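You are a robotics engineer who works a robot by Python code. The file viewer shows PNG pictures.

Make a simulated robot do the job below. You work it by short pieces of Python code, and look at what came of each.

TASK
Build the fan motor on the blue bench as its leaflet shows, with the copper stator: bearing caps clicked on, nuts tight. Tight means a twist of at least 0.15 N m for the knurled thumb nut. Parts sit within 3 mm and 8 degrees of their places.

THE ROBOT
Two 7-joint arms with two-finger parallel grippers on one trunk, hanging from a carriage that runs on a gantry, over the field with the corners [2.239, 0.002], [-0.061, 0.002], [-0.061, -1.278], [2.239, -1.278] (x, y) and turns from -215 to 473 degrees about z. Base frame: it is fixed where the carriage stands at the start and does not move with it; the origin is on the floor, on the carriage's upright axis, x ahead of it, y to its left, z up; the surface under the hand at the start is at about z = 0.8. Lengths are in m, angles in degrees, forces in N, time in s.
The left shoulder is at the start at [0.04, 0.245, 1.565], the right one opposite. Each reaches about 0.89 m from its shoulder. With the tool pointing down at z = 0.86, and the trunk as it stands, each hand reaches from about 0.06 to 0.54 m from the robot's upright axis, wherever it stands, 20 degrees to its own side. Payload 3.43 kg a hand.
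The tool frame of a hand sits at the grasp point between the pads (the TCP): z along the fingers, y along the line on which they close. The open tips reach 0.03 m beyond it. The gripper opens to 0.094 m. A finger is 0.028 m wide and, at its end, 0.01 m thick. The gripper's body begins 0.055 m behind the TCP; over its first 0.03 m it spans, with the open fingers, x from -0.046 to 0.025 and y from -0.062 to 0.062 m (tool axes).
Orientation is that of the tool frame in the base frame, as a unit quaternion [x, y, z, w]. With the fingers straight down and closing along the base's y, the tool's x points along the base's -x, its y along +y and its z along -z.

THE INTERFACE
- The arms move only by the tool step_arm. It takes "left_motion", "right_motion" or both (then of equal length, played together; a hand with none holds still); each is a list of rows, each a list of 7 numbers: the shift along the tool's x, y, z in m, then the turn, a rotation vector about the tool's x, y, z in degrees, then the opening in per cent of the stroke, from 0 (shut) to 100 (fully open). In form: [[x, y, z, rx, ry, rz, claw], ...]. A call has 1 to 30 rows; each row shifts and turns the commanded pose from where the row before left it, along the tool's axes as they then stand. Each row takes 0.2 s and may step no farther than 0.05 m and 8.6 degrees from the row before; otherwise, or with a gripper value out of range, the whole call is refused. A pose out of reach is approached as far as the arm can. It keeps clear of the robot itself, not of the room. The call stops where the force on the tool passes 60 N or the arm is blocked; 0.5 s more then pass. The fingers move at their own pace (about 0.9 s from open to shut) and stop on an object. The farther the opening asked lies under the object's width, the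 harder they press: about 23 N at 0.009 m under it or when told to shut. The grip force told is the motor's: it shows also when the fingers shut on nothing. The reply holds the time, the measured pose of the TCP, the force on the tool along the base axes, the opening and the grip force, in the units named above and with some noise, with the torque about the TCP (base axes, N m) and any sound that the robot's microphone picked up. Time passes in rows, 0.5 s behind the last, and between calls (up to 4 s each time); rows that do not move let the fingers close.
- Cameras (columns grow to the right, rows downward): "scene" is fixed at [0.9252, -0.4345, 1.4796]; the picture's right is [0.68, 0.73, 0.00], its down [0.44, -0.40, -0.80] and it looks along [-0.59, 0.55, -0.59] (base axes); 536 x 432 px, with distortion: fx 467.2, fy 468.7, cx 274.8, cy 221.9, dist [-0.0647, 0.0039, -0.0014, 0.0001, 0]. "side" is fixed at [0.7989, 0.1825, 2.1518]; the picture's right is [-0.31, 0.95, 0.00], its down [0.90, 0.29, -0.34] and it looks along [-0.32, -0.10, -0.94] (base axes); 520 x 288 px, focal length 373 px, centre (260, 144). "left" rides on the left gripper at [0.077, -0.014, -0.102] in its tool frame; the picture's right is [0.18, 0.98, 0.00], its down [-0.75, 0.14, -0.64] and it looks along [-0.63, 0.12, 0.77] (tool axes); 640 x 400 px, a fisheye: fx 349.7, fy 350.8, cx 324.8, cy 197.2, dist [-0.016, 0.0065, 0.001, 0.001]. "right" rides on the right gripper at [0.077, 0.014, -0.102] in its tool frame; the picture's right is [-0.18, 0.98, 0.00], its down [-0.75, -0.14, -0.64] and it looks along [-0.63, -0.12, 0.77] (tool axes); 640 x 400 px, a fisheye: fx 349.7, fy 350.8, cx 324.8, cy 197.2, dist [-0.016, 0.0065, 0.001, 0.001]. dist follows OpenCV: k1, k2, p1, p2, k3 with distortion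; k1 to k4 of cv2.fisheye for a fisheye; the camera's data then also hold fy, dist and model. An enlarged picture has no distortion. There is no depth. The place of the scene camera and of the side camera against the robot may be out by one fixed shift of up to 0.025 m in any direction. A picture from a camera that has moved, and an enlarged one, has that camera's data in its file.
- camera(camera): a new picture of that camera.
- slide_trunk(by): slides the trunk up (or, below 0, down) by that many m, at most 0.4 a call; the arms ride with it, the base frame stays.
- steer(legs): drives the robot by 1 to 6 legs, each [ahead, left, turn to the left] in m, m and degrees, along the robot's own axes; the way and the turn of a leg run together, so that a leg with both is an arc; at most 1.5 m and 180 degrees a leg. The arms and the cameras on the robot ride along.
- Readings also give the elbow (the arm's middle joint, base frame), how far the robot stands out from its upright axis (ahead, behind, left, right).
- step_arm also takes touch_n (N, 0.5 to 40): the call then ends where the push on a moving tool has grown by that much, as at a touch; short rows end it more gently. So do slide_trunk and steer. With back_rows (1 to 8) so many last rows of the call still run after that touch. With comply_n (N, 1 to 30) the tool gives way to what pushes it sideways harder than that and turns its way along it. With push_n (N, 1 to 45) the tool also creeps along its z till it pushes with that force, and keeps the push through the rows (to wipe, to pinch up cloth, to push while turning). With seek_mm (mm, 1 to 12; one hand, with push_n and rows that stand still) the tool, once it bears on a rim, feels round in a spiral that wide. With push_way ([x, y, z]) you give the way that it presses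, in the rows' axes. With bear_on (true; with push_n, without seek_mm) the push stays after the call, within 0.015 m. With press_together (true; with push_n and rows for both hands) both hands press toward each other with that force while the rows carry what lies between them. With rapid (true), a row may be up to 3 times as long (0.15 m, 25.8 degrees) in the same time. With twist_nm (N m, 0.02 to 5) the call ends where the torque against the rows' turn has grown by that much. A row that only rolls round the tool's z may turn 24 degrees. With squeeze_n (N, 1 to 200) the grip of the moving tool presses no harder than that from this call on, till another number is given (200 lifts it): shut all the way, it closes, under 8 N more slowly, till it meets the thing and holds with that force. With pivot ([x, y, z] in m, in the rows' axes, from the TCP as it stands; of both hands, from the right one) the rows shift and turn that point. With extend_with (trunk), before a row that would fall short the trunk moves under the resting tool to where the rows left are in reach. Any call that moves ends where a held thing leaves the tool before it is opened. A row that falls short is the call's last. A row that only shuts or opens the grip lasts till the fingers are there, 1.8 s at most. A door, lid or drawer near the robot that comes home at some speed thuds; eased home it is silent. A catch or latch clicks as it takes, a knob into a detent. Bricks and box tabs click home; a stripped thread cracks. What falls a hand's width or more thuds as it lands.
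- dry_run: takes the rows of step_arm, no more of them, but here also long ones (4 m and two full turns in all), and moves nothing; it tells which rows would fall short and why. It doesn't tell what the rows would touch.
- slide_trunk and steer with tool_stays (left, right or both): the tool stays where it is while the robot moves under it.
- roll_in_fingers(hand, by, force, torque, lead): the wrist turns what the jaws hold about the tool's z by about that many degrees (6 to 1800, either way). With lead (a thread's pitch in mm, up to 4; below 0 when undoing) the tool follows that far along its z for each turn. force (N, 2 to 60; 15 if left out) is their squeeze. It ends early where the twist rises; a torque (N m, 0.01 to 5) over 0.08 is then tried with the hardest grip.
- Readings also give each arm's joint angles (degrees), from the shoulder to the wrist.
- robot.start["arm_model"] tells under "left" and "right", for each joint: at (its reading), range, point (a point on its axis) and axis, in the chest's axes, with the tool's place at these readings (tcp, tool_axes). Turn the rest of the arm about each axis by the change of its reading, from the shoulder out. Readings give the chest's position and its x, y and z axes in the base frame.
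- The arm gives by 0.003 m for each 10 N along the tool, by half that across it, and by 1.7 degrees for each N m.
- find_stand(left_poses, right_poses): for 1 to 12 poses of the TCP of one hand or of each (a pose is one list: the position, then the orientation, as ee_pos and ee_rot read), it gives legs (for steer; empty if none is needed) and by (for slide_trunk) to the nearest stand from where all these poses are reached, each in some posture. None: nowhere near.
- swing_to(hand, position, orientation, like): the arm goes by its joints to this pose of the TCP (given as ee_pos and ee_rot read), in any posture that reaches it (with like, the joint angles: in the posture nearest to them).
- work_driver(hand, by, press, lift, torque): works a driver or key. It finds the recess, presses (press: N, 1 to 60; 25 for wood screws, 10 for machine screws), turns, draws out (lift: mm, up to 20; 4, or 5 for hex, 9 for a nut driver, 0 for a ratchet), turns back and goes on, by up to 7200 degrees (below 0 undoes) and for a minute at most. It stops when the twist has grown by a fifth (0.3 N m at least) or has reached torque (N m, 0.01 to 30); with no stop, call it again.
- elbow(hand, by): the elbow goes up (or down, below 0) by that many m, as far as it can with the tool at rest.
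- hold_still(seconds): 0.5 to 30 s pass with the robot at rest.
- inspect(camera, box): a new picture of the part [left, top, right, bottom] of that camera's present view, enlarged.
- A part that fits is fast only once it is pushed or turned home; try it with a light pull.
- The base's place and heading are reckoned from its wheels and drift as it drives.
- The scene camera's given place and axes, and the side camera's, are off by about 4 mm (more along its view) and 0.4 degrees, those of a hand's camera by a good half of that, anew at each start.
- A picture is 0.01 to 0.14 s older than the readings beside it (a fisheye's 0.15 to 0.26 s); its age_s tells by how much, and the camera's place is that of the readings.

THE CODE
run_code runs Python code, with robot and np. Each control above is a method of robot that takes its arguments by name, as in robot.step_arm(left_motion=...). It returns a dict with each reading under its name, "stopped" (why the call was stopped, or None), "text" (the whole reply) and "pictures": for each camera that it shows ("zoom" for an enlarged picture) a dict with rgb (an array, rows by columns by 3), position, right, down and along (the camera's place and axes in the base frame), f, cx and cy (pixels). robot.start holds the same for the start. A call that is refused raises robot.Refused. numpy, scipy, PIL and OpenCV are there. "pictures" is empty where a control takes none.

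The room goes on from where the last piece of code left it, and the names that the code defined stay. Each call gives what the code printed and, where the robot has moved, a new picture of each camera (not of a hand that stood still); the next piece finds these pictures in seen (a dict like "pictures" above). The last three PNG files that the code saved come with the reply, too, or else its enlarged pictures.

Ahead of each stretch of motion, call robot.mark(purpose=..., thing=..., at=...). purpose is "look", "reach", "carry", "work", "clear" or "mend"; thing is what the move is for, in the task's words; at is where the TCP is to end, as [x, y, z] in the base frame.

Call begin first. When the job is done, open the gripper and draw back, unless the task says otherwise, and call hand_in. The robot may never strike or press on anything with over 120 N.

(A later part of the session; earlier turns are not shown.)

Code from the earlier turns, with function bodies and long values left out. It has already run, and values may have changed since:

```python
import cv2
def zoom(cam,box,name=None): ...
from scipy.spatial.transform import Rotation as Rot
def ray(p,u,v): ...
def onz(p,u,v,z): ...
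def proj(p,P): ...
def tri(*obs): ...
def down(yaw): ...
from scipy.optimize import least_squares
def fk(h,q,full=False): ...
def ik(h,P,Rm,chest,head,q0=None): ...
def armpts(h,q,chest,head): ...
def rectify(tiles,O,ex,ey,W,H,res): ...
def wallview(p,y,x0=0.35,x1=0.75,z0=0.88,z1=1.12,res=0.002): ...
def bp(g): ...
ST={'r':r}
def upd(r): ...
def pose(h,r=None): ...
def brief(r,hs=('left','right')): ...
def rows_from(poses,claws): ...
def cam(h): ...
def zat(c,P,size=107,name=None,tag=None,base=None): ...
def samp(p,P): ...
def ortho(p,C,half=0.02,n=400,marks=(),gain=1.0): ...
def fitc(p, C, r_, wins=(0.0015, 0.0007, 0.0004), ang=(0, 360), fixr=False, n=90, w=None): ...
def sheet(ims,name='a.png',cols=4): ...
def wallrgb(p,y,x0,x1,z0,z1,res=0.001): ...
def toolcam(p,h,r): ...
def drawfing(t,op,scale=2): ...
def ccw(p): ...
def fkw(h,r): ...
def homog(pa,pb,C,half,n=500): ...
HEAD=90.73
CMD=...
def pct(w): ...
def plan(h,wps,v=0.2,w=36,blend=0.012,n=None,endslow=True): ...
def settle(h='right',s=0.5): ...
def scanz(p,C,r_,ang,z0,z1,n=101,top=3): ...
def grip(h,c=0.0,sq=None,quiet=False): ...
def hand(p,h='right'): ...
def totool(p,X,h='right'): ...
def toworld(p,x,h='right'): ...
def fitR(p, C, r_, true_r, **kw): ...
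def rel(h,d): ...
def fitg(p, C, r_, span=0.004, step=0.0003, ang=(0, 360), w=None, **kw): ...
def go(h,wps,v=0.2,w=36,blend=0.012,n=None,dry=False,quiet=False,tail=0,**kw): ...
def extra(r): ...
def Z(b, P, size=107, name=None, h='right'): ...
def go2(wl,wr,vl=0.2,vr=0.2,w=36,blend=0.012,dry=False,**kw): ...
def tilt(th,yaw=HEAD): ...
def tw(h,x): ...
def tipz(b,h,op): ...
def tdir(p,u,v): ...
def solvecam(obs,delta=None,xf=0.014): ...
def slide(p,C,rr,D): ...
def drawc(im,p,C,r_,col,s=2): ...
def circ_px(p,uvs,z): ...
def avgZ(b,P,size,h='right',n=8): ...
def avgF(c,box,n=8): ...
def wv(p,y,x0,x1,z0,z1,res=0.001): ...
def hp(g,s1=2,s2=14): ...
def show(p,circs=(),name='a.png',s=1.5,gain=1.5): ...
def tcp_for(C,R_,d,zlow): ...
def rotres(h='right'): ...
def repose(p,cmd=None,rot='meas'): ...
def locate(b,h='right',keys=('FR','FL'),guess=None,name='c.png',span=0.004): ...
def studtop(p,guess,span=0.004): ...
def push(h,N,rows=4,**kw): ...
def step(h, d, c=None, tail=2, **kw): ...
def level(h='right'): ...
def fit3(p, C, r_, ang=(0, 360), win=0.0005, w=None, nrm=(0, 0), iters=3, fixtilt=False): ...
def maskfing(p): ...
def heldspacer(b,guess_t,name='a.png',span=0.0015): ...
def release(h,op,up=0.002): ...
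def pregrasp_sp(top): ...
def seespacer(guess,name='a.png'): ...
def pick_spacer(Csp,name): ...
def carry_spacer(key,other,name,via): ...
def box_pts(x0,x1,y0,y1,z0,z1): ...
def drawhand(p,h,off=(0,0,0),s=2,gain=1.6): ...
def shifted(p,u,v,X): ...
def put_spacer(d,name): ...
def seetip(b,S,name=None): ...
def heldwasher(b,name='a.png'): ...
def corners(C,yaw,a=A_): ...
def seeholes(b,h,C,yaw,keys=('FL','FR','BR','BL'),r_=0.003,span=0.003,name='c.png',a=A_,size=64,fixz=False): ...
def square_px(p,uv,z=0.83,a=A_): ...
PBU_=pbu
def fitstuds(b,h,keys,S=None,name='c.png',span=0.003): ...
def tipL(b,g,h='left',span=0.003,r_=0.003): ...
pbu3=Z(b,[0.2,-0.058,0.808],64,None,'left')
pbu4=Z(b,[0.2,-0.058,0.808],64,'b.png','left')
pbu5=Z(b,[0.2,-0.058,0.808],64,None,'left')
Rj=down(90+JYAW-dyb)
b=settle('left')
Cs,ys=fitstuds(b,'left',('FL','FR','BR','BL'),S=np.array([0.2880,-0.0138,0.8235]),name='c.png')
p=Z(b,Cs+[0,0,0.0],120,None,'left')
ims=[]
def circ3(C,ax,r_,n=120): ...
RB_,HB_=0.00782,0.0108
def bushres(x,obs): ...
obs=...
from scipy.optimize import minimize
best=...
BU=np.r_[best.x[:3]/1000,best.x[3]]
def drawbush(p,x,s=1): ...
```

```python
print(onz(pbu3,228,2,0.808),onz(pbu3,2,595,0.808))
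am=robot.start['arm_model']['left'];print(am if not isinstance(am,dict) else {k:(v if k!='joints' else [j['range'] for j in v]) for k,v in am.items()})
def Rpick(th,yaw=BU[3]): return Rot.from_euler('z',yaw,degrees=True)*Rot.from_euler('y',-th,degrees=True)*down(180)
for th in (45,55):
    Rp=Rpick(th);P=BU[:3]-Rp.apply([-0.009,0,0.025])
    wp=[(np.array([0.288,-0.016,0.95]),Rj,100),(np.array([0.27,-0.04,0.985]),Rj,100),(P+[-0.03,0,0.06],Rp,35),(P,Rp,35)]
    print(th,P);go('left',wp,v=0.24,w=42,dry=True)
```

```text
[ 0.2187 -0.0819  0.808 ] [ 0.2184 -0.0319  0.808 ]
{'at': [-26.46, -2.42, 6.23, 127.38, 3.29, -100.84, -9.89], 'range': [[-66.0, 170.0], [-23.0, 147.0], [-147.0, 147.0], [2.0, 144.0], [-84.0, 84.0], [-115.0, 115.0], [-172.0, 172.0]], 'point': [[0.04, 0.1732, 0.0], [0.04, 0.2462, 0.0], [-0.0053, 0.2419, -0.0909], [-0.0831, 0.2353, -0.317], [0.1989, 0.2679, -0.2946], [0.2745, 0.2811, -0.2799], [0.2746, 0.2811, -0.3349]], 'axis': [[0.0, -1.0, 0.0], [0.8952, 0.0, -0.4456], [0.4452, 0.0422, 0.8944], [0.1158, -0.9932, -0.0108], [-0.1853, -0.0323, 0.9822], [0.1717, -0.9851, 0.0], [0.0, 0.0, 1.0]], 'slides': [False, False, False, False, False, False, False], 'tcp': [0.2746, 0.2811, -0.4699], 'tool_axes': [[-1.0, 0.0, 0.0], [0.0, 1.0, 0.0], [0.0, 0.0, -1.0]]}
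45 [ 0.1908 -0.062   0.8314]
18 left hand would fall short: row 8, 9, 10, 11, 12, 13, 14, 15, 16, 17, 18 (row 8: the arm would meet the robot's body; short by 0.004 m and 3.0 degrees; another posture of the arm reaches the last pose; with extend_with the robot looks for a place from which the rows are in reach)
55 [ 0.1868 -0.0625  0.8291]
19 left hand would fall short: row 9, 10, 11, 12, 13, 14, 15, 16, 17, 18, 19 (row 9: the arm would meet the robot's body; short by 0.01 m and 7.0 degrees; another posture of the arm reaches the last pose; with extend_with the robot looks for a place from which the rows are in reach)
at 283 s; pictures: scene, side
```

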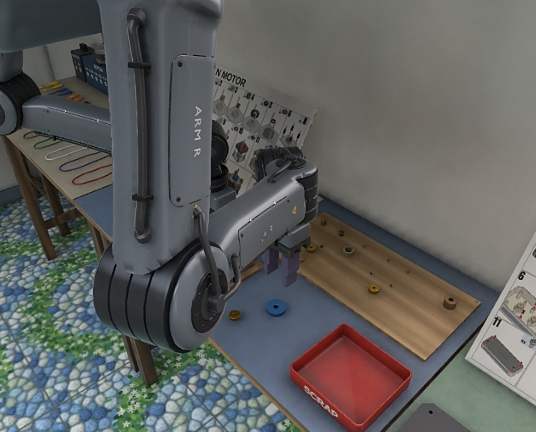

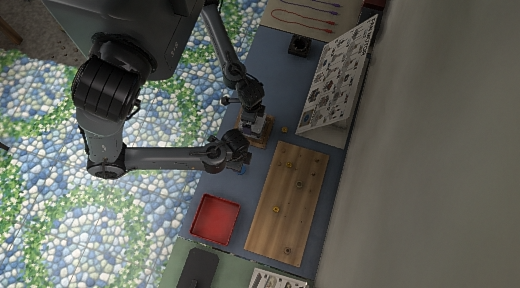

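```python
print(ST['r']['text'])
def dr(h,wp,**kw):
    rows,end,poses=plan(h,wp,kw.get('v',0.24),kw.get('w',42),kw.get('blend',0.012))
    t=robot.dry_run(**{h+'_motion':rows[:30]})['text'];print(len(rows),t[:330]);return t
for th in (45,):
    Rp=Rpick(th);P=BU[:3]-Rp.apply([-0.009,0,0.025])
    pre=[(np.array([0.288,-0.02,0.935]),Rj,100),(np.array([0.283,-0.05,0.945]),Rj,100)]
    dr('left',pre+[(np.array([0.20,-0.055,0.93]),Rj,35),(P+[-0.03,0,0.05],Rp,35),(P,Rp,35)])
    dr('left',pre+[(np.array([0.20,-0.055,0.93]),Rot.from_euler('y',-20,degrees=True)*Rj,35),(P+[-0.03,0,0.05],Rp,35),(P,Rp,35)])
    dr('left',pre+[(np.array([0.20,-0.055,0.93]),tilt(20),35),(P+[-0.03,0,0.05],Rp,35),(P,Rp,35)])
    dr('left',pre+[(np.array([0.18,-0.055,0.90]),Rj,35),(np.array([0.16,-0.055,0.88]),down(187),35),(P+[-0.03,0,0.05],Rp,35),(P,Rp,35)])
```

```text
time: 283.3
left_ee_pos: [0.2903, -0.012, 0.9043]
left_ee_rot: [0.708, -0.706, 0.001, 0.002]
left_wrist_force: [0.1, 0.2, 0.0]
left_mean force: [-0.07, 0.13, 0.39]
left_ft_torque: [0.02, 0.0, 0.01]
left_opening: 0.094
left_grasp_force: 0.0
left_joint angles: [-11.8, 10.4, -49.5, 99.0, 19.2, -83.3, 30.6]
left_elbow: [0.0361, -0.2565, 1.1676]
right_ee_pos: [0.4694, -0.001, 0.9183]
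right_ee_rot: [0.712, -0.702, 0.0, -0.001]
right_wrist_force: [0.9, -0.3, 0.4]
right_mean force: [-0.03, 0.08, 0.09]
right_ft_torque: [0.02, 0.02, 0.02]
right_opening: 0.0359
right_grasp_force: 0.0
right_joint angles: [-22.8, 13.4, -18.4, 109.4, -34.8, -82.2, 56.6]
right_elbow: [0.6397, -0.2985, 1.1815]
trunk travel left (down, up): [-0.653, 0.128]
robot x, y, heading: [0.3218, -0.2428, 90.7]
stands out: [0.294, 0.133, 0.356, 0.383]
chest position: [0.3209, -0.2429, 1.4994]
chest axes: [[-0.0127, 0.9999, 0.0], [-0.9999, -0.0127, 0.0], [0.0, 0.0, 1.0]]
19 every row is in reach
19 every row is in reach
21 every row is in reach
24 every row is in reach
at 283 s; pictures: scene, side
```

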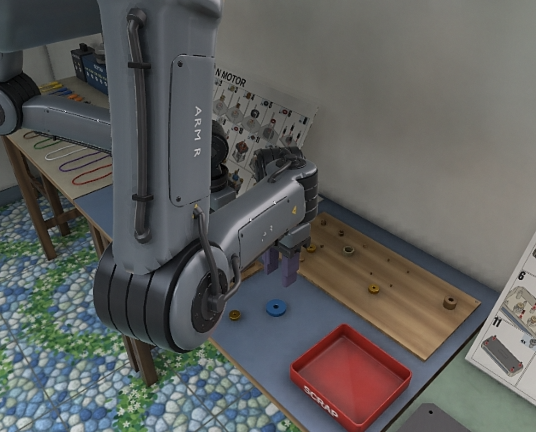

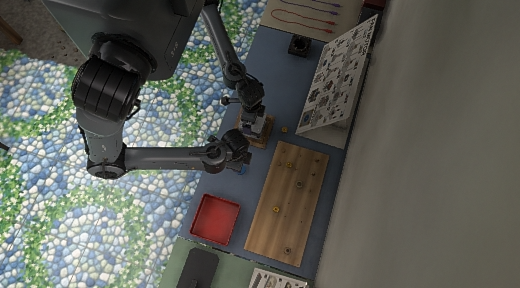

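```python
for th in (45,50,55):
    Rp=Rpick(th);BT=np.array([-0.009,0,0.025]);P=BU[:3]-Rp.apply(BT);Rf=tilt(90-th,90)
    F=np.array([0.2866,-0.0135,0.957])-Rf.apply(BT);F2=F-[0,0,0.04]
    wp=pre+[(np.array([0.20,-0.055,0.93]),Rj,35),(P+[-0.03,0,0.05],Rp,35),(P,Rp,35),(P+[-0.01,0,0.05],Rp,35),(F+[-0.06,-0.01,0],Rf,35),(F,Rf,35),(F2,Rf,35)]
    poses=[(CMD['left'][0],CMD['left'][1])]+[(w_[0],w_[1]) for w_ in wp]
    rows=rows_from(poses,[35]*len(wp));print(th,robot.dry_run(left_motion=rows)['text'][:300])
    ch=np.array(ST['r']['chest position']);q=ST['r']['left_joint angles']
    for p_,R_ in poses[1:]:
        q,e=ik('left',p_,R_.as_matrix(),ch,HEAD,q);print('   ',q.round(0),round(e,1))
```

```text
45 every row is in reach
    [-11.  14. -53. 106.  21. -88.  33.] 0.0
    [-12.  18. -58. 111.  22. -89.  37.] 0.0
    [-26.  20. -39. 115.  17. -82.  26.] 0.0
    [  -9.  -21.   31.   84.   82. -113.  -25.] 46.3
    [ 42. -21. 131.  76.  78. -52. -84.] 0.0
    [  53.  -15.  144.   89.   82.  -41. -102.] 0.0
    [  46.  -21.  145.   99.   32. -102. -170.] 202.6
    [  44.  -21.  145.   89.   32.  -97. -170.] 247.7
    [  42.  -21.  145.   83.   31.  -92. -170.] 230.3
50 every row is in reach
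    [-11.  14. -53. 106.  21. -88.  33.] 0.0
    [-12.  18. -58. 111.  22. -89.  37.] 0.0
    [-26.  20. -39. 115.  17. -82.  26.] 0.0
    [  -1.  -21.   45.   72.   82. -113.  -36.] 42.1
    [ 41. -15. 135.  69.  82. -47. -90.] 0.0
    [  51.  -13.  145.   84.   82.  -38. -101.] 17.6
    [  48.  -21.  145.  100.   35.  -95. -170.] 206.3
    [  46.  -21.  145.   90.   36.  -90. -170.] 251.2
    [  44.  -21.  145.   84.   34.  -86. -170.] 232.9
55 every row is in reach
    [-11.  14. -53. 106.  21. -88.  33.] 0.0
    [-12.  18. -58. 111.  22. -89.  37.] 0.0
    [-26.  20. -39. 115.  17. -82.  26.] 0.0
    [   2.  -21.   52.   67.   82. -113.  -42.] 36.5
    [ 19. -21.  88.  54.  82. -86. -61.] 18.5
    [   3.  -21.   52.   64.   82. -113.  -42.] 44.2
    [-50.  -1. -33. 119.  38. -28. -19.] 0.0
    [-47.  -9. -38. 113.  43. -25. -25.] 0.0
    [-45.  -8. -35. 105.  39. -22. -19.] 0.0
at 283 s; pictures: scene, side
```

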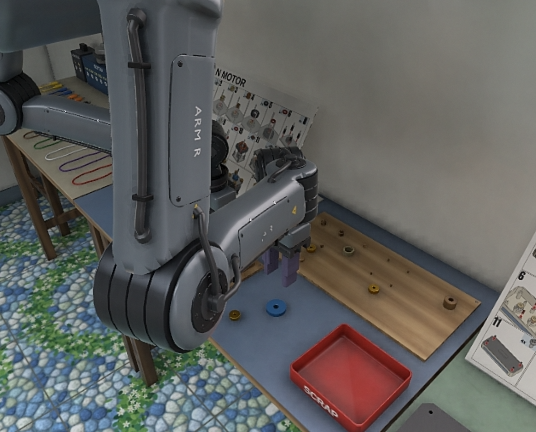

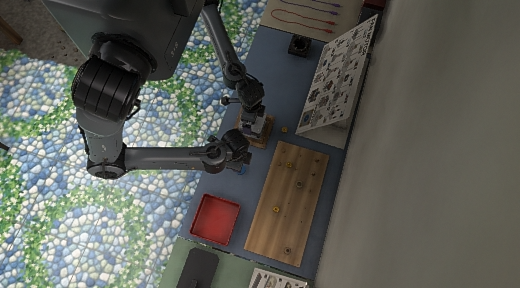

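```python
th=45;Rp=Rpick(th);P=BU[:3]-Rp.apply(BT)
sols=[]
for q0 in ([-30,40,-60,110,0,-60,0],[-30,60,-90,110,-30,-40,-40],[-50,20,-30,120,60,-60,-40],[-50,40,-50,100,40,-60,-60]):
    q,e=ik('left',P,Rp.as_matrix(),ch,HEAD,q0);print(q.round(0),round(e,1))
```

```text
[-25.  12.  -1.  81. -60. -22. 145.] 0.0
[  19.   47.  -98.   88.   -1.    4. -162.] 0.0
[ 42. -21. 131.  76.  78. -52. -84.] 0.0
[  11.   47.  -84.   87.   -8.    4. -168.] 0.0
at 283 s; pictures: none, as the robot has not moved
```

```python
wpL=pre+[(np.array([0.20,-0.055,0.93]),Rj,35),(P+[-0.012,0,0.04],Rp,35)]
rows,end,poses=plan('left',wpL+[(P,Rp,35)],0.24,42,0.012)
q=ST['r']['left_joint angles'];Rc=Rot.from_euler('z',HEAD,degrees=True)
for p_,R_ in poses[1:]:
    q,e=ik('left',p_,R_.as_matrix(),ch,HEAD,q);pts=fk('left',q,True)[2];print(p_.round(3),q.round(0),round(e,1),'elbow',(Rc.apply(pts[3])+ch).round(2))
```

```text
[ 0.288 -0.019  0.925] [-11.  13. -52. 104.  21. -87.  32.] 0.0 elbow [ 0.02 -0.25  1.17]
[ 0.277 -0.048  0.943] [-13.  18. -56. 111.  22. -88.  36.] 0.0 elbow [-0.01 -0.26  1.17]
[ 0.234 -0.053  0.936] [-20.  21. -48. 114.  21. -85.  30.] 0.0 elbow [-0.02 -0.3   1.19]
[ 0.201 -0.055  0.929] [-27.  18. -37. 115.  18. -82.  24.] 0.0 elbow [-0.01 -0.34  1.2 ]
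[ 0.198 -0.056  0.924] [-32.  10. -27. 114.  16. -82.  21.] 0.0 elbow [ 0.03 -0.36  1.2 ]
[ 0.196 -0.056  0.92 ] [-35.   1. -19. 113.  14. -82.  18.] 0.0 elbow [ 0.08 -0.38  1.2 ]
[ 0.195 -0.057  0.916] [-36.  -8. -11. 112.  13. -83.  15.] 0.0 elbow [ 0.13 -0.38  1.21]
[ 0.193 -0.057  0.911] [-36. -16.  -4. 111.  12. -83.  13.] 0.0 elbow [ 0.17 -0.37  1.22]
[ 0.192 -0.058  0.907] [-32. -21.  15. 108. -47. -84.  60.] 0.0 elbow [ 0.19 -0.35  1.21]
[ 0.19  -0.058  0.902] [-24. -21.  25. 101. -81. -82.  93.] 0.0 elbow [ 0.18 -0.31  1.19]
[ 0.188 -0.059  0.898] [-23. -21.  28.  99. -82. -79.  98.] 5.9 elbow [ 0.18 -0.31  1.19]
[ 0.187 -0.059  0.893] [-23. -21.  31.  96. -82. -75. 102.] 11.3 elbow [ 0.18 -0.3   1.19]
[ 0.185 -0.06   0.889] [-25.   0.  12.  95. -82. -53. 131.] 0.0 elbow [ 0.07 -0.32  1.18]
[ 0.183 -0.06   0.884] [-25.  -1.  15.  93. -82. -50. 133.] 0.0 elbow [ 0.07 -0.32  1.18]
[ 0.182 -0.061  0.88 ] [-25.  -2.  18.  91. -81. -46. 136.] 0.0 elbow [ 0.08 -0.32  1.18]
[ 0.18  -0.061  0.875] [-26.  -3.  21.  89. -81. -43. 138.] 0.0 elbow [ 0.08 -0.33  1.18]
[ 0.181 -0.062  0.864] [-25.  -5.  23.  85. -79. -40. 139.] 0.0 elbow [ 0.09 -0.33  1.18]
[ 0.188 -0.062  0.84 ] [-24.  -4.  22.  80. -74. -39. 133.] 0.0 elbow [ 0.09 -0.32  1.18]
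[ 0.191 -0.062  0.831] [-23.  -4.  21.  77. -72. -39. 131.] 0.0 elbow [ 0.09 -0.31  1.18]
at 283 s; pictures: none, as the robot has not moved
```

```python
robot.mark(purpose='reach',thing='felt ring (right hand) and bronze bush (left hand)',at=[0.457,0.2175,0.845])
wpL=pre+[(np.array([0.20,-0.055,0.93]),Rj,pct(0.036)),(P+[-0.012,0,0.04],Rp,pct(0.032))]
wpR=[(np.array([0.46,0.19,0.905]),down(HEAD),pct(0.038)),(np.array([0.457,0.2175,0.875]),down(HEAD),pct(0.038))]
go2(wpL,wpR,vl=0.2,vr=0.15,w=40,dry=True)
go2(wpL,wpR,vl=0.2,vr=0.15,w=40)
b=settle('right');show(b,name='a.png',s=2);BR_=b
pf=Z(b,[0.457,0.2175,0.82],90,'b.png','right')
bl=settle('left');show(bl,name='c.png',s=2)
```

```text
19 every row is in reach
t=290.4 left cmd [ 0.1788 -0.062   0.8714] read-cmd [1.1 2.5 1.2] rot [-0.   0.1 -0.2] F [1.1, 0.0, 0.2] open 0.0323 q [-27.8, 20.2, -6.2, 91.3, -59.3, -18.8, 156.7]
t=290.4 right cmd [0.457  0.2175 0.875 ] read-cmd [-0.2 -1.  -1.4] rot [-0.2 -0.2  0.1] F [-0.3, 0.3, 0.9] open 0.0377 q [12.8, 3.6, -17.5, 65.9, -29.7, -75.5, 45.1]
 settle#81 tcp [0.4569 0.2164 0.8735] F [-0.14, 0.08, 0.12] cam in tool(read) [  78.0316   14.6677 -102.2302] (cmd) [  78.714    15.1041 -101.    ]
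 settle#82 tcp [ 0.1798 -0.0596  0.8725] F [0.02, 0.19, -0.17] cam in tool(read) [  76.0776  -14.1085 -101.0806] (cmd) [  77.961   -16.3716 -100.7414]
at 291 s; pictures: scene, right, left, side, a.png, b.png, c.png
```

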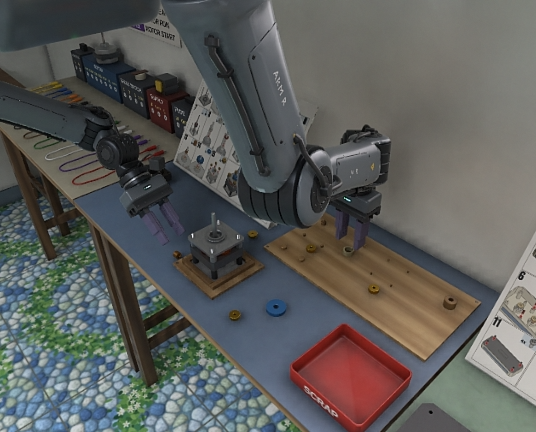

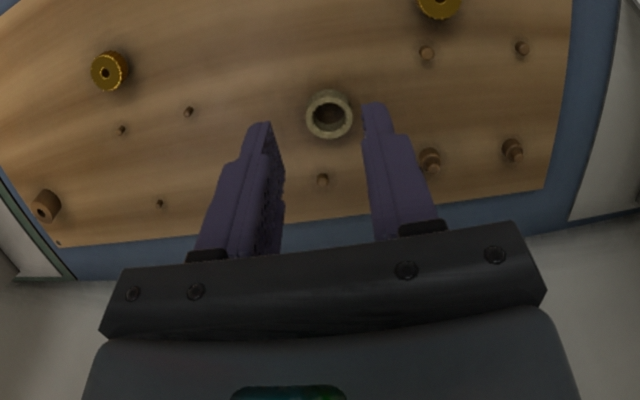

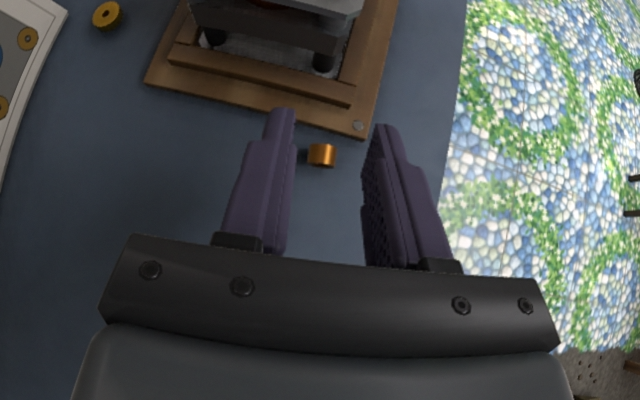

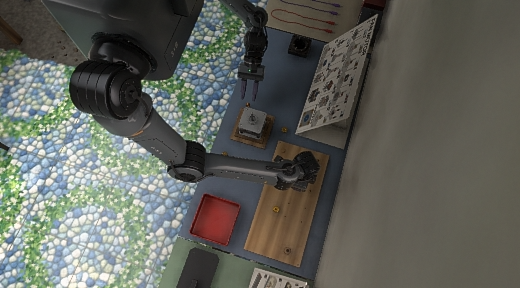

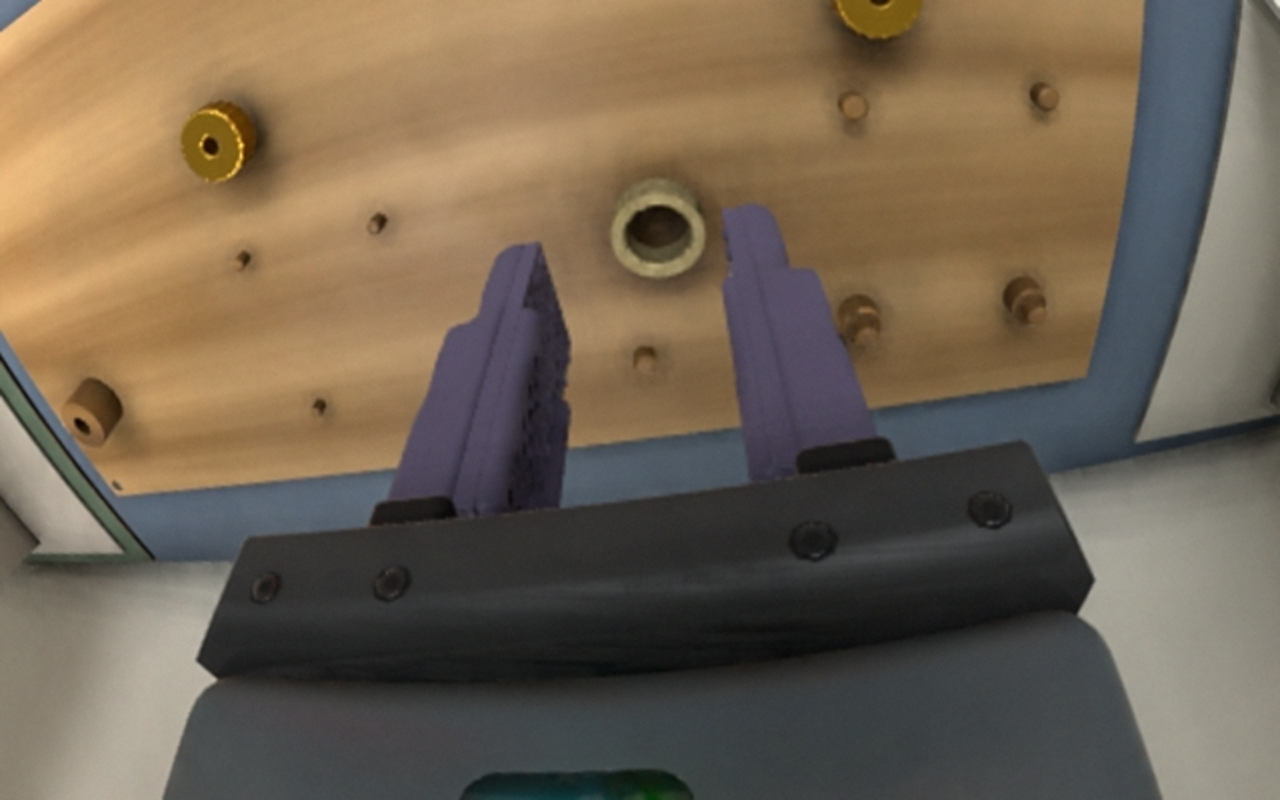

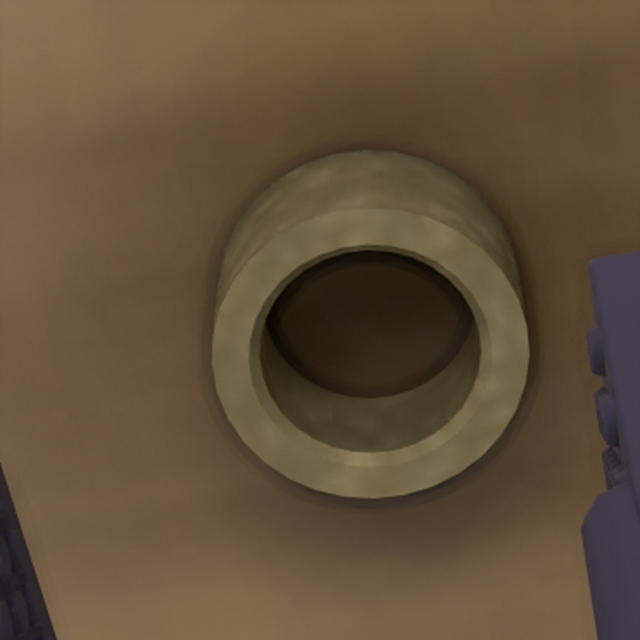

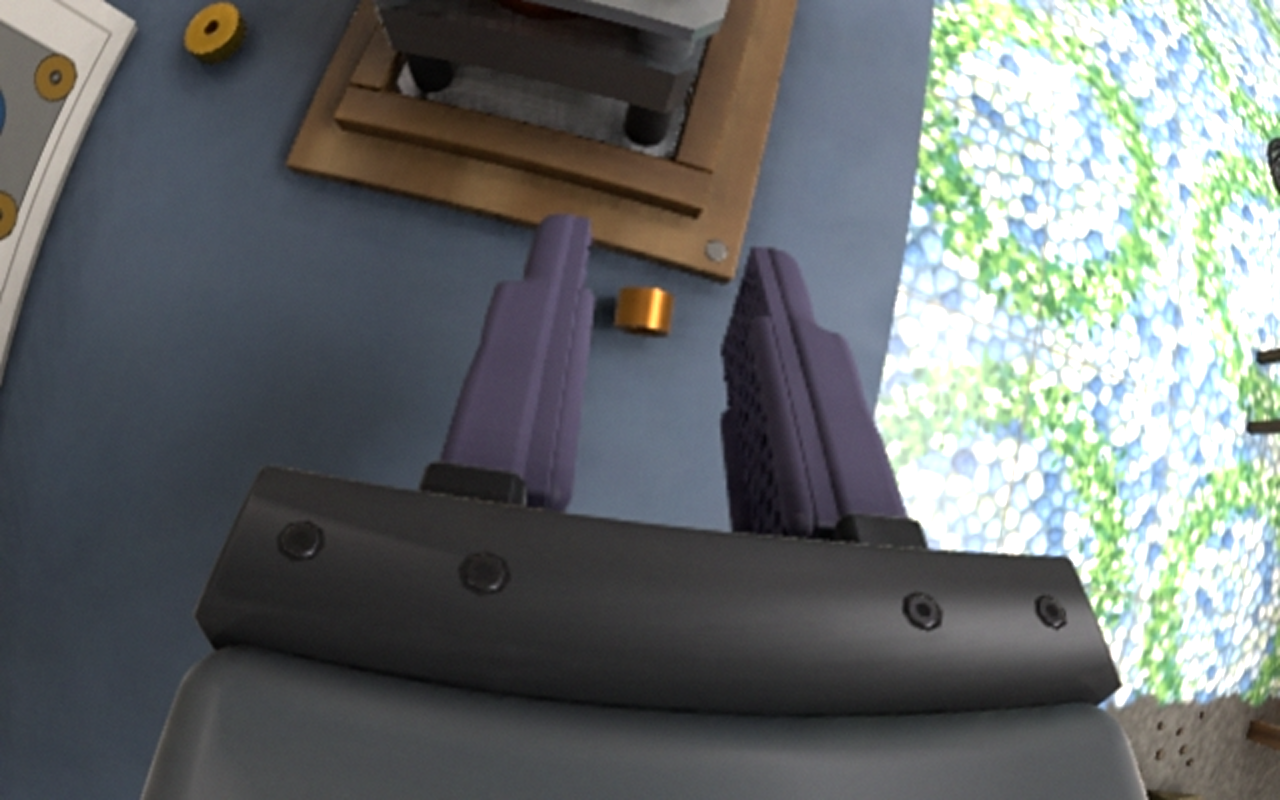

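```python
c,rr,e,sh=fitg(pf,[0.4555,0.2195,0.82],0.0119,span=0.004);print(c,rr*2000,e,sh)
Cf=slide(pf,c,rr,23.86);print('felt',Cf)
pn3=Z(BR_,[0.57,0.165,0.818],80,None,'right');pn4=Z(BR_,[0.395,0.165,0.818],90,None,'right')
pl=Z(bl,BU[:3],64,None,'left')
sheet([cv2.resize(ortho(pf,c,0.02,400,[(c,rr)],gain=1.5),(640,640)),drawbush(pl,BU),pn3['rgb'],pn4['rgb']],'a.png',2)
```

```text
[0.4539 0.2199 0.82  ] 23.844555766634308 0.02013895275736026 1.0
felt [0.4539 0.2199 0.8199]
at 291 s; pictures: a.png
```

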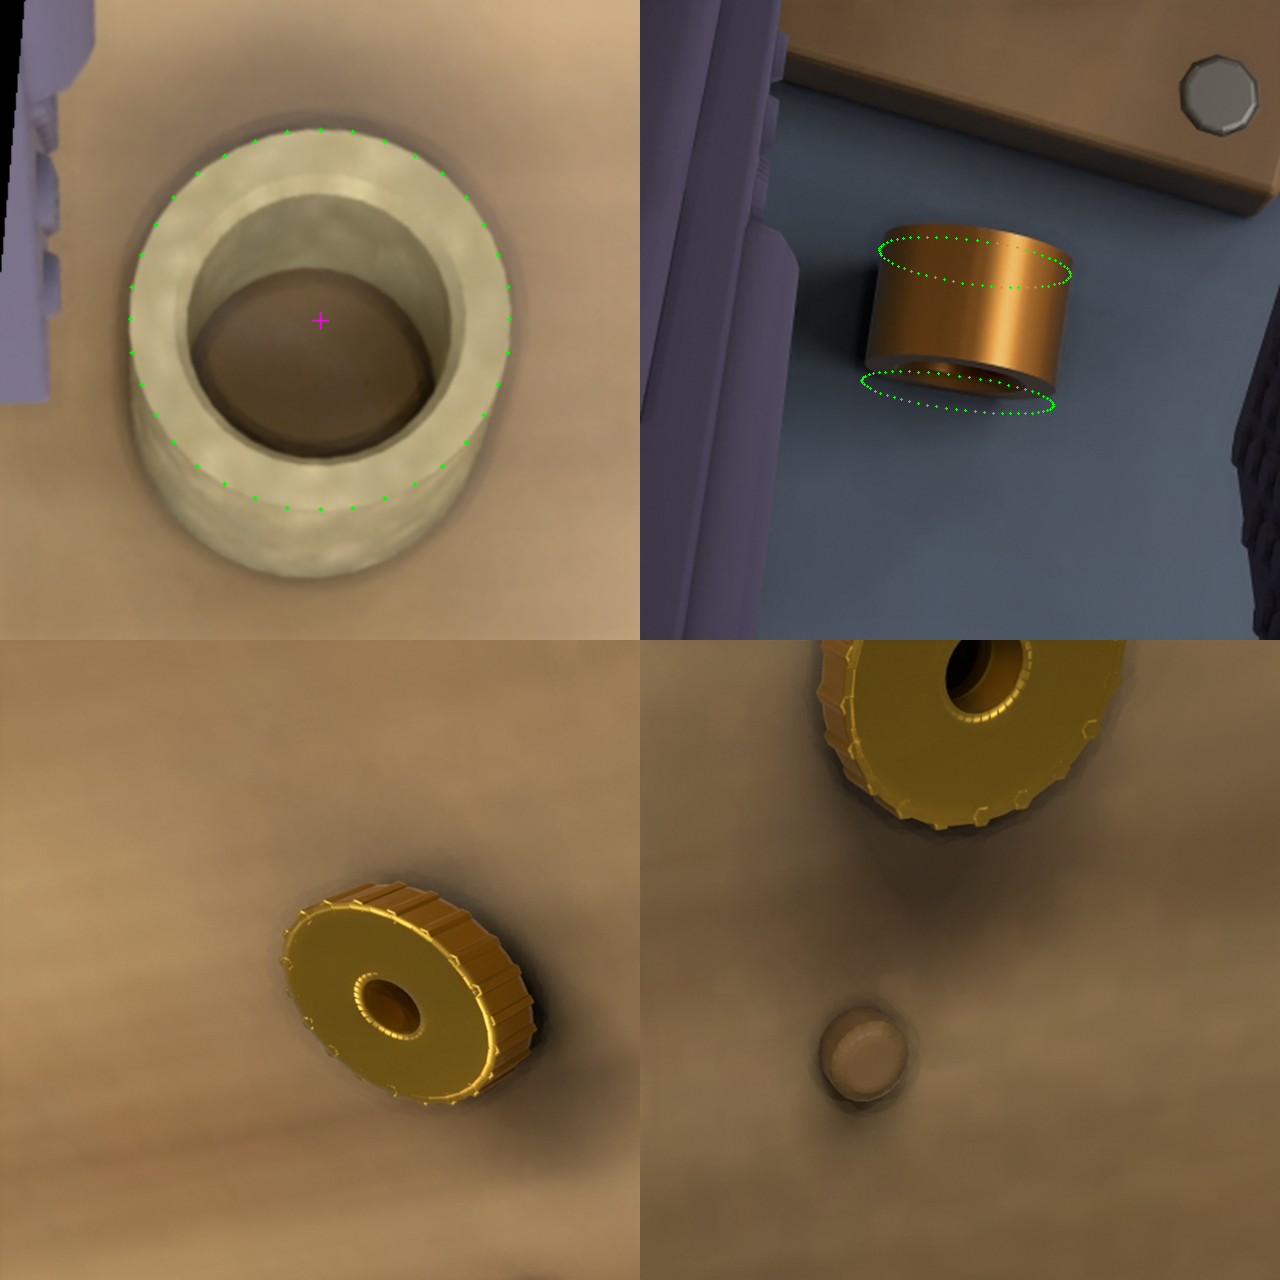

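```python
NUT3=onz(pn3,392,366,0.8185);NUT4=onz(pn4,347,30,0.8185);print(NUT3,NUT4)
Rd=down(HEAD)
robot.mark(purpose='reach',thing='felt ring',at=[0.454,0.22,0.845])
go('right',[(np.array([0.4539,0.2199,0.8448]),Rd,pct(0.034))],v=0.07)
r=grip('right',0,12)
robot.mark(purpose='carry',thing='felt ring',at=[0.29,-0.013,0.92])
wp=[(np.array([0.4539,0.2199,0.868]),Rd,0),(np.array([0.33,0.03,0.985]),Rd,0),(np.array([0.2895,-0.0135,0.987]),Rd,0)]
go('right',wp,v=0.18,dry=True)
```

```text
[0.5676 0.1659 0.8185] [0.3933 0.1647 0.8185]
t=293.4 right   cmd [0.4539 0.2199 0.8448] read-cmd [ 0.  -1.3 -1.8] rot [ 0.2 -0.1  0.1] F [-0.3, 0.5, -0.4] open 0.0338 0.1
t=294.8 stopped=None
 right pos [0.4539, 0.2186, 0.843] rot [0.712, -0.702, -0.001, -0.002] F [0.2, -0.7, 0.4] T [0.01, 0.02, -0.02] open 0.0226 grip 11.3 q [15.5, 3.9, -21.5, 57.9, -25.7, -68.9, 44.0]
 > right joints allow a turn about the tool's z of: [110.0, -330.0]
12 every row is in reach
at 295 s; pictures: scene, right, side
```

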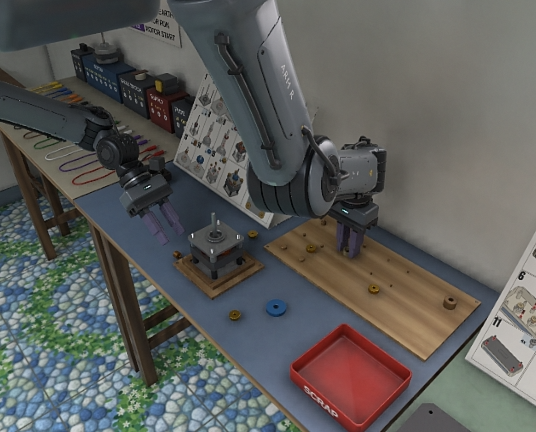

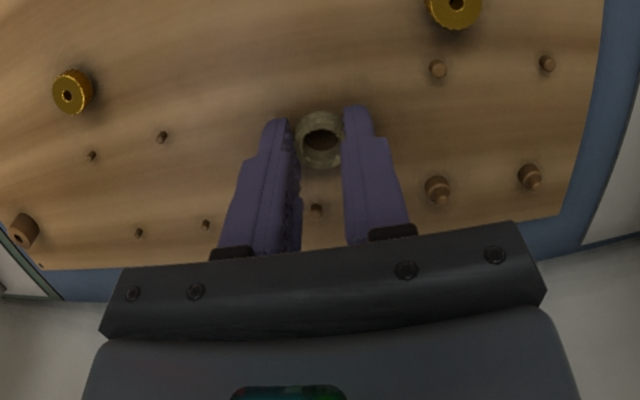

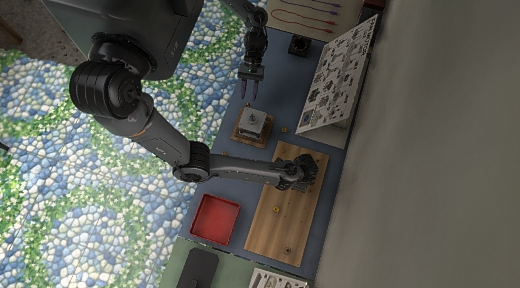

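```python
go('right',wp,v=0.18)
b=settle('right');show(b,name='a.png',s=2)
g=tw('right',[0,0,0.025]);p=Z(b,g,90,None,'right');maskfing(p)
c,rr,e,sh=fitg(p,g,0.0119,span=0.002,ang=((60,120),(235,305)));print(c,rr*2000,e,sh)
c2,rr2,e,sh=fitc(p,c,0.0092,wins=(0.0004,0.00025));print(c2,rr2*2000,e,sh)
Cs,ys=fitstuds(b,'right',('FL','FR'),S=np.array([0.2895,-0.0133,0.8235]),name=None)
p2=Z(b,Cs,110,None,'right')
sheet([ortho(p,c,0.02,500,[(c,rr),(c2,rr2)],gain=1.6),ortho(p2,Cs+[0,0,-0.0012],0.025,500,[(Cs+[0.0001,0.0004,-0.0012],0.0134)],gain=1.4)],'c.png',2)
```

```text
t=297.7 right   cmd [ 0.2895 -0.0135  0.987 ] read-cmd [ 0.4 -1.  -4.1] rot [ 0.2 -0.1  0.1] F [-0.3, -0.1, 0.0] open 0.0226 11.1
 settle#83 tcp [ 0.2897 -0.0148  0.9829] F [-0.15, 0.23, -0.03] cam in tool(read) [  78.1859   13.0649 -102.9509] (cmd) [ 79.9419  12.9196 -98.5   ]
[ 0.2895 -0.0129  0.962 ] 23.88319830108537 0.01827428114301293 0.9772727272727273
[ 0.2895 -0.0129  0.962 ] 18.350057010567173 0.02075406028101412 0.948051948051948
   FL [ 0.2548 -0.0431  0.8916] 2.96 0.021 0.98
   FR [ 0.3212 -0.043   0.8916] 2.99 0.014 1.0
 studs square [ 0.2878 -0.011   0.894 ] yaw 0.14 res 0.27
at 298 s; pictures: scene, right, side, a.png, c.png
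```

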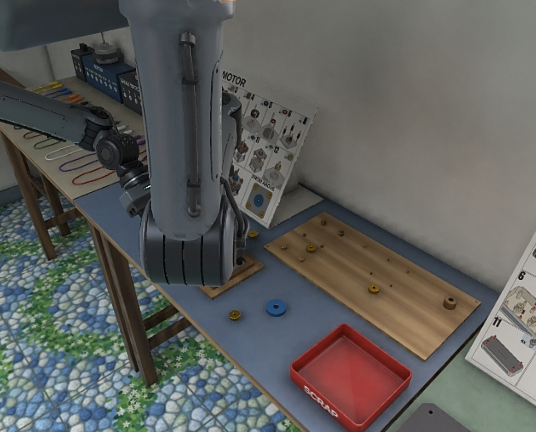

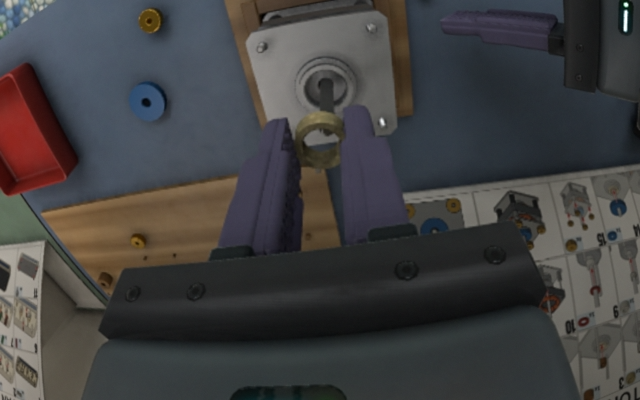

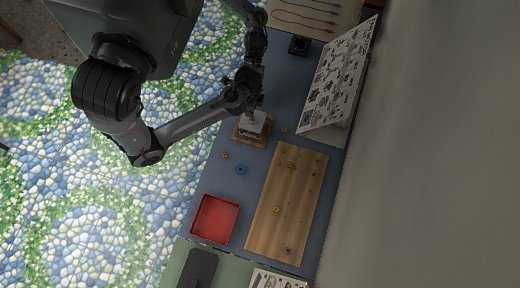

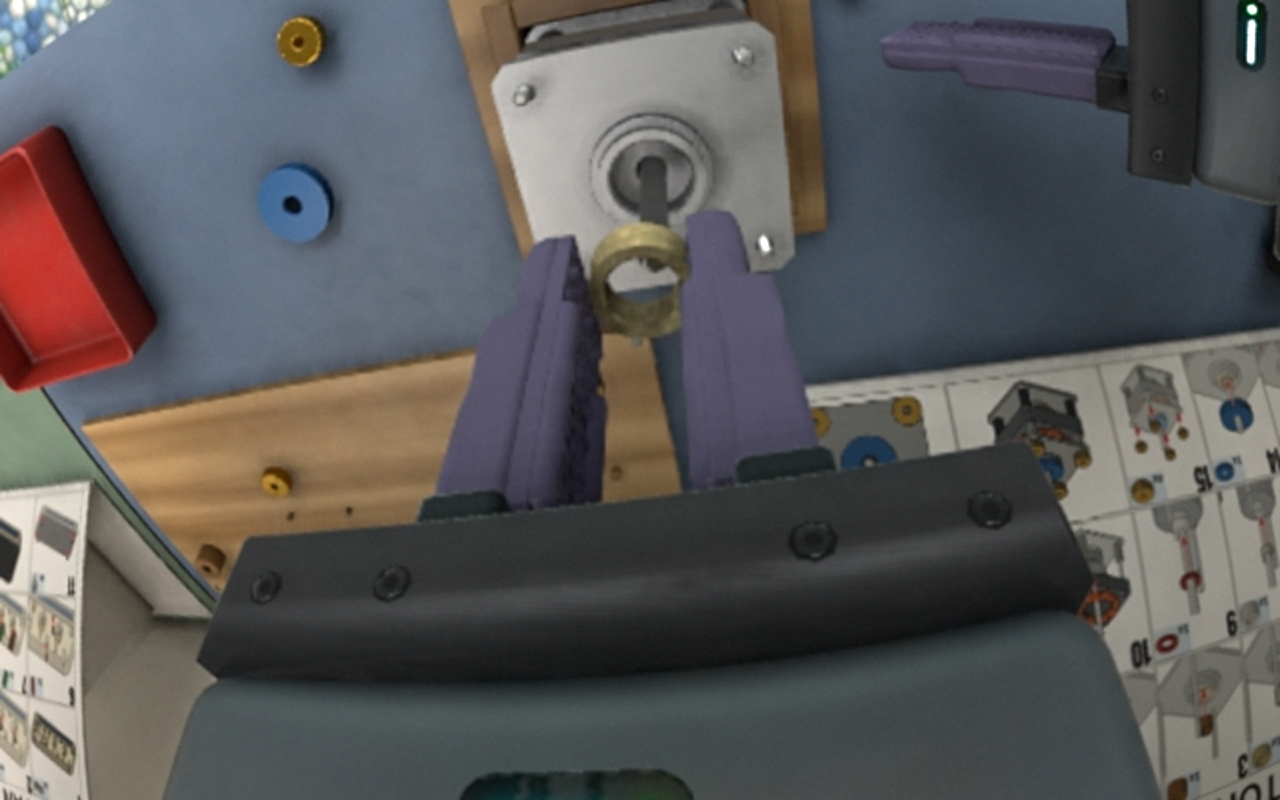

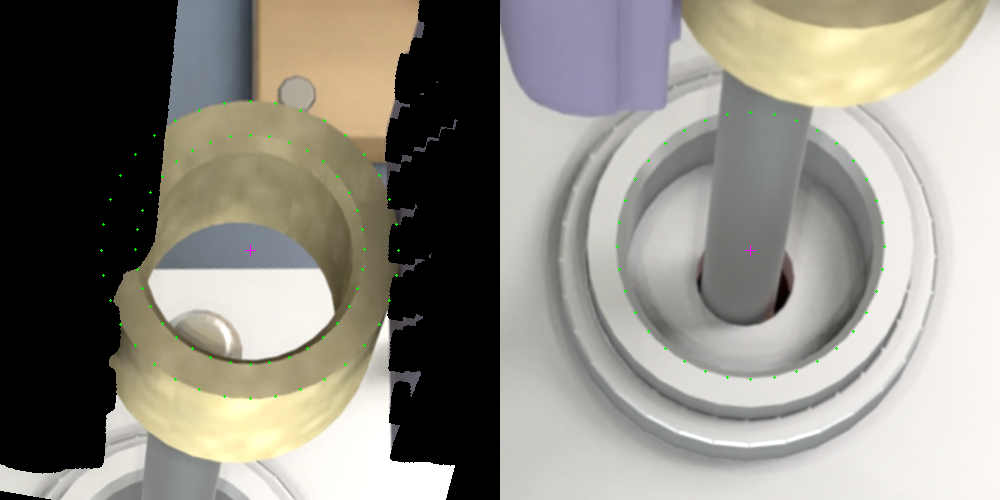

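```python
FT=CMD['right'][1].inv().apply(c-CMD['right'][0])
go('right',[(np.array([0.2877,-0.0118,0.984]),Rd,0),(np.array([0.2882,-0.0122,0.940]),Rd,0)],v=0.05,blend=0.002)
b=settle('right');show(b,name='a.png',s=2)
g=tw('right',FT);p=Z(b,g,110,None,'right');maskfing(p)
c,rr,e,sh=fitg(p,g,0.0119,span=0.001,ang=((60,120),(235,305)));print(c,rr*2000,e,sh);c=slide(p,c,rr,23.86)
Cs,ys=fitstuds(b,'right',('FL','FR'),S=np.array([0.2885,-0.012,0.8245]),name=None)
p2=Z(b,Cs,110,None,'right');maskfing(p2)
sheet([ortho(p,c,0.02,500,[(c,rr)],gain=1.6),ortho(p2,Cs+[0,0,-0.0012],0.025,500,[(Cs+[0.0001,0.0004,-0.0012],0.0134),(Cs+[0.0001,0.0004,-0.0012],0.01637)],gain=1.4)],'c.png',2)
print('delta',(Cs+[0.0001,0.0004,-0.0012]-c)*1000,rotres('right'))
```

```text
t=299.8 right   cmd [ 0.2882 -0.0122  0.94  ] read-cmd [-0.5 -1.7 -2.2] rot [ 0.4 -0.1  0.1] F [0.3, -0.2, 0.3] open 0.0226 10.5
 settle#84 tcp [ 0.2878 -0.014   0.9379] F [0.09, -0.25, 0.31] cam in tool(read) [  76.8593   13.956  -102.0462] (cmd) [ 79.1241  14.3092 -99.6   ]
[ 0.2882 -0.0116  0.915 ] 23.909406933892516 0.022688972139041017 0.8717948717948718
   FL [ 0.2555 -0.0443  0.8926] 2.94 0.013 0.92
   FR [ 0.3211 -0.044   0.8926] 2.95 0.011 1.0
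 studs square [ 0.2881 -0.0116  0.8931] yaw 0.22 res 0.08
delta [  0.0845   0.5484 -23.4094] (array([ 0.24, -0.08,  0.16]), array([0.21, 0.  , 0.21]))
at 300 s; pictures: scene, right, side, a.png, c.png
```

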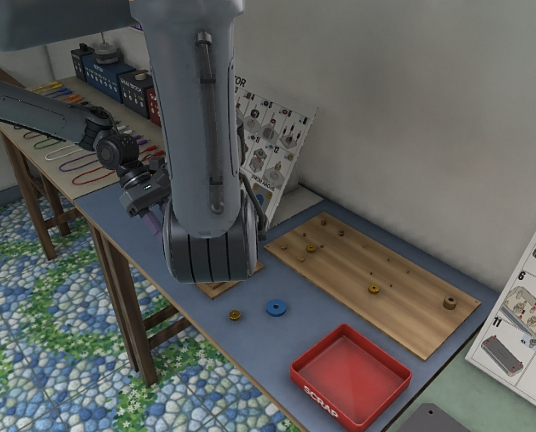

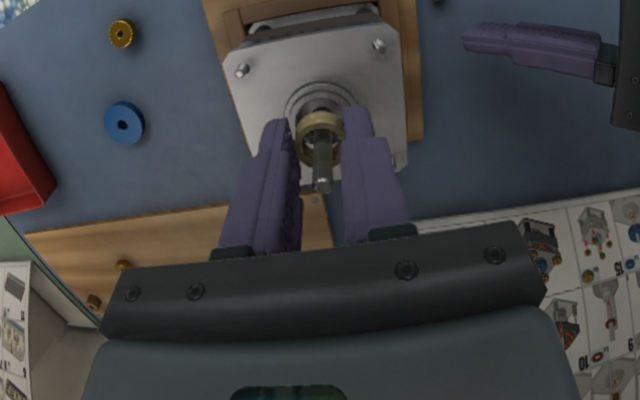

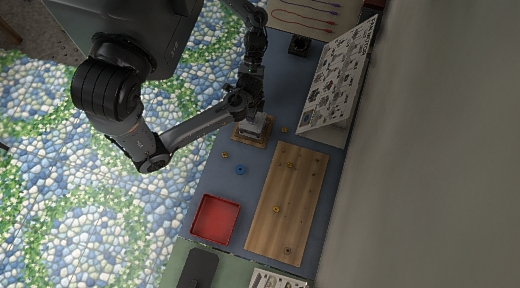

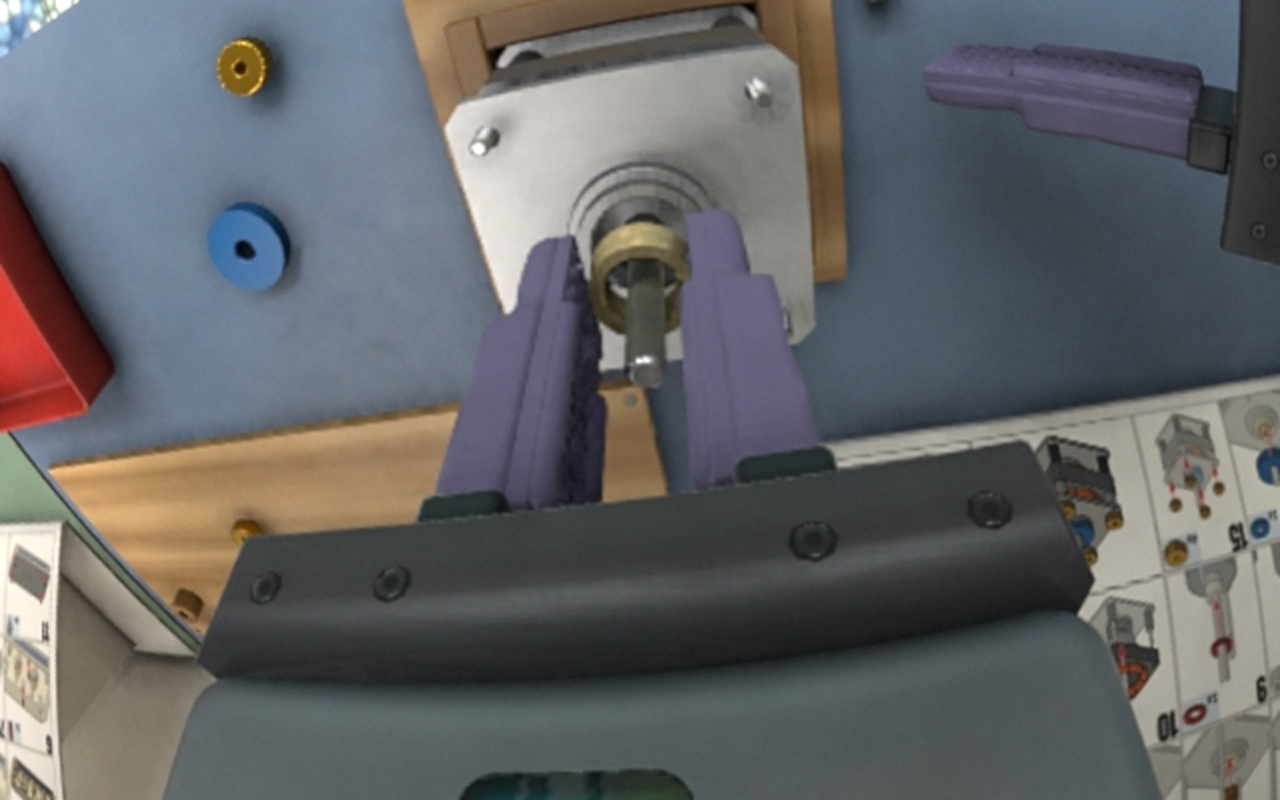

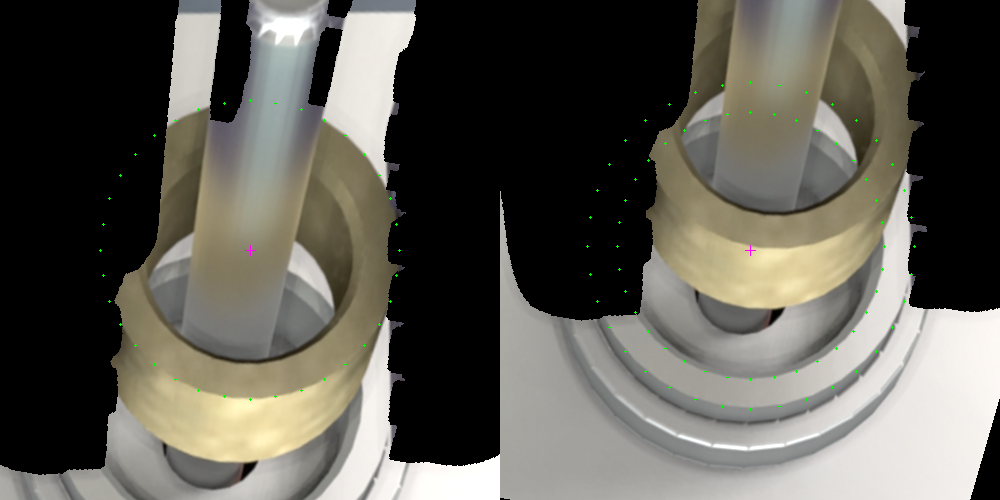

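```python
go('right',[(np.array([0.2884,-0.0118,0.9228]),Rd,0)],v=0.015,touch_n=4,tail=2)
b=settle('right');Z(b,Cs,130,'a.png','right')
```

```text
t=302.5 right   cmd [ 0.2884 -0.0118  0.9228] read-cmd [ 0.  -1.7 -0.6] rot [0.2 0.  0.2] F [1.0, -0.2, 3.2] open 0.0224 10.6
 settle#85 tcp [ 0.2885 -0.0135  0.9221] F [1.5, 0.22, 2.69] cam in tool(read) [  77.5915   14.7103 -102.4201] (cmd) [  79.6228   14.4156 -101.5   ]
at 303 s; pictures: scene, right, side, a.png
```

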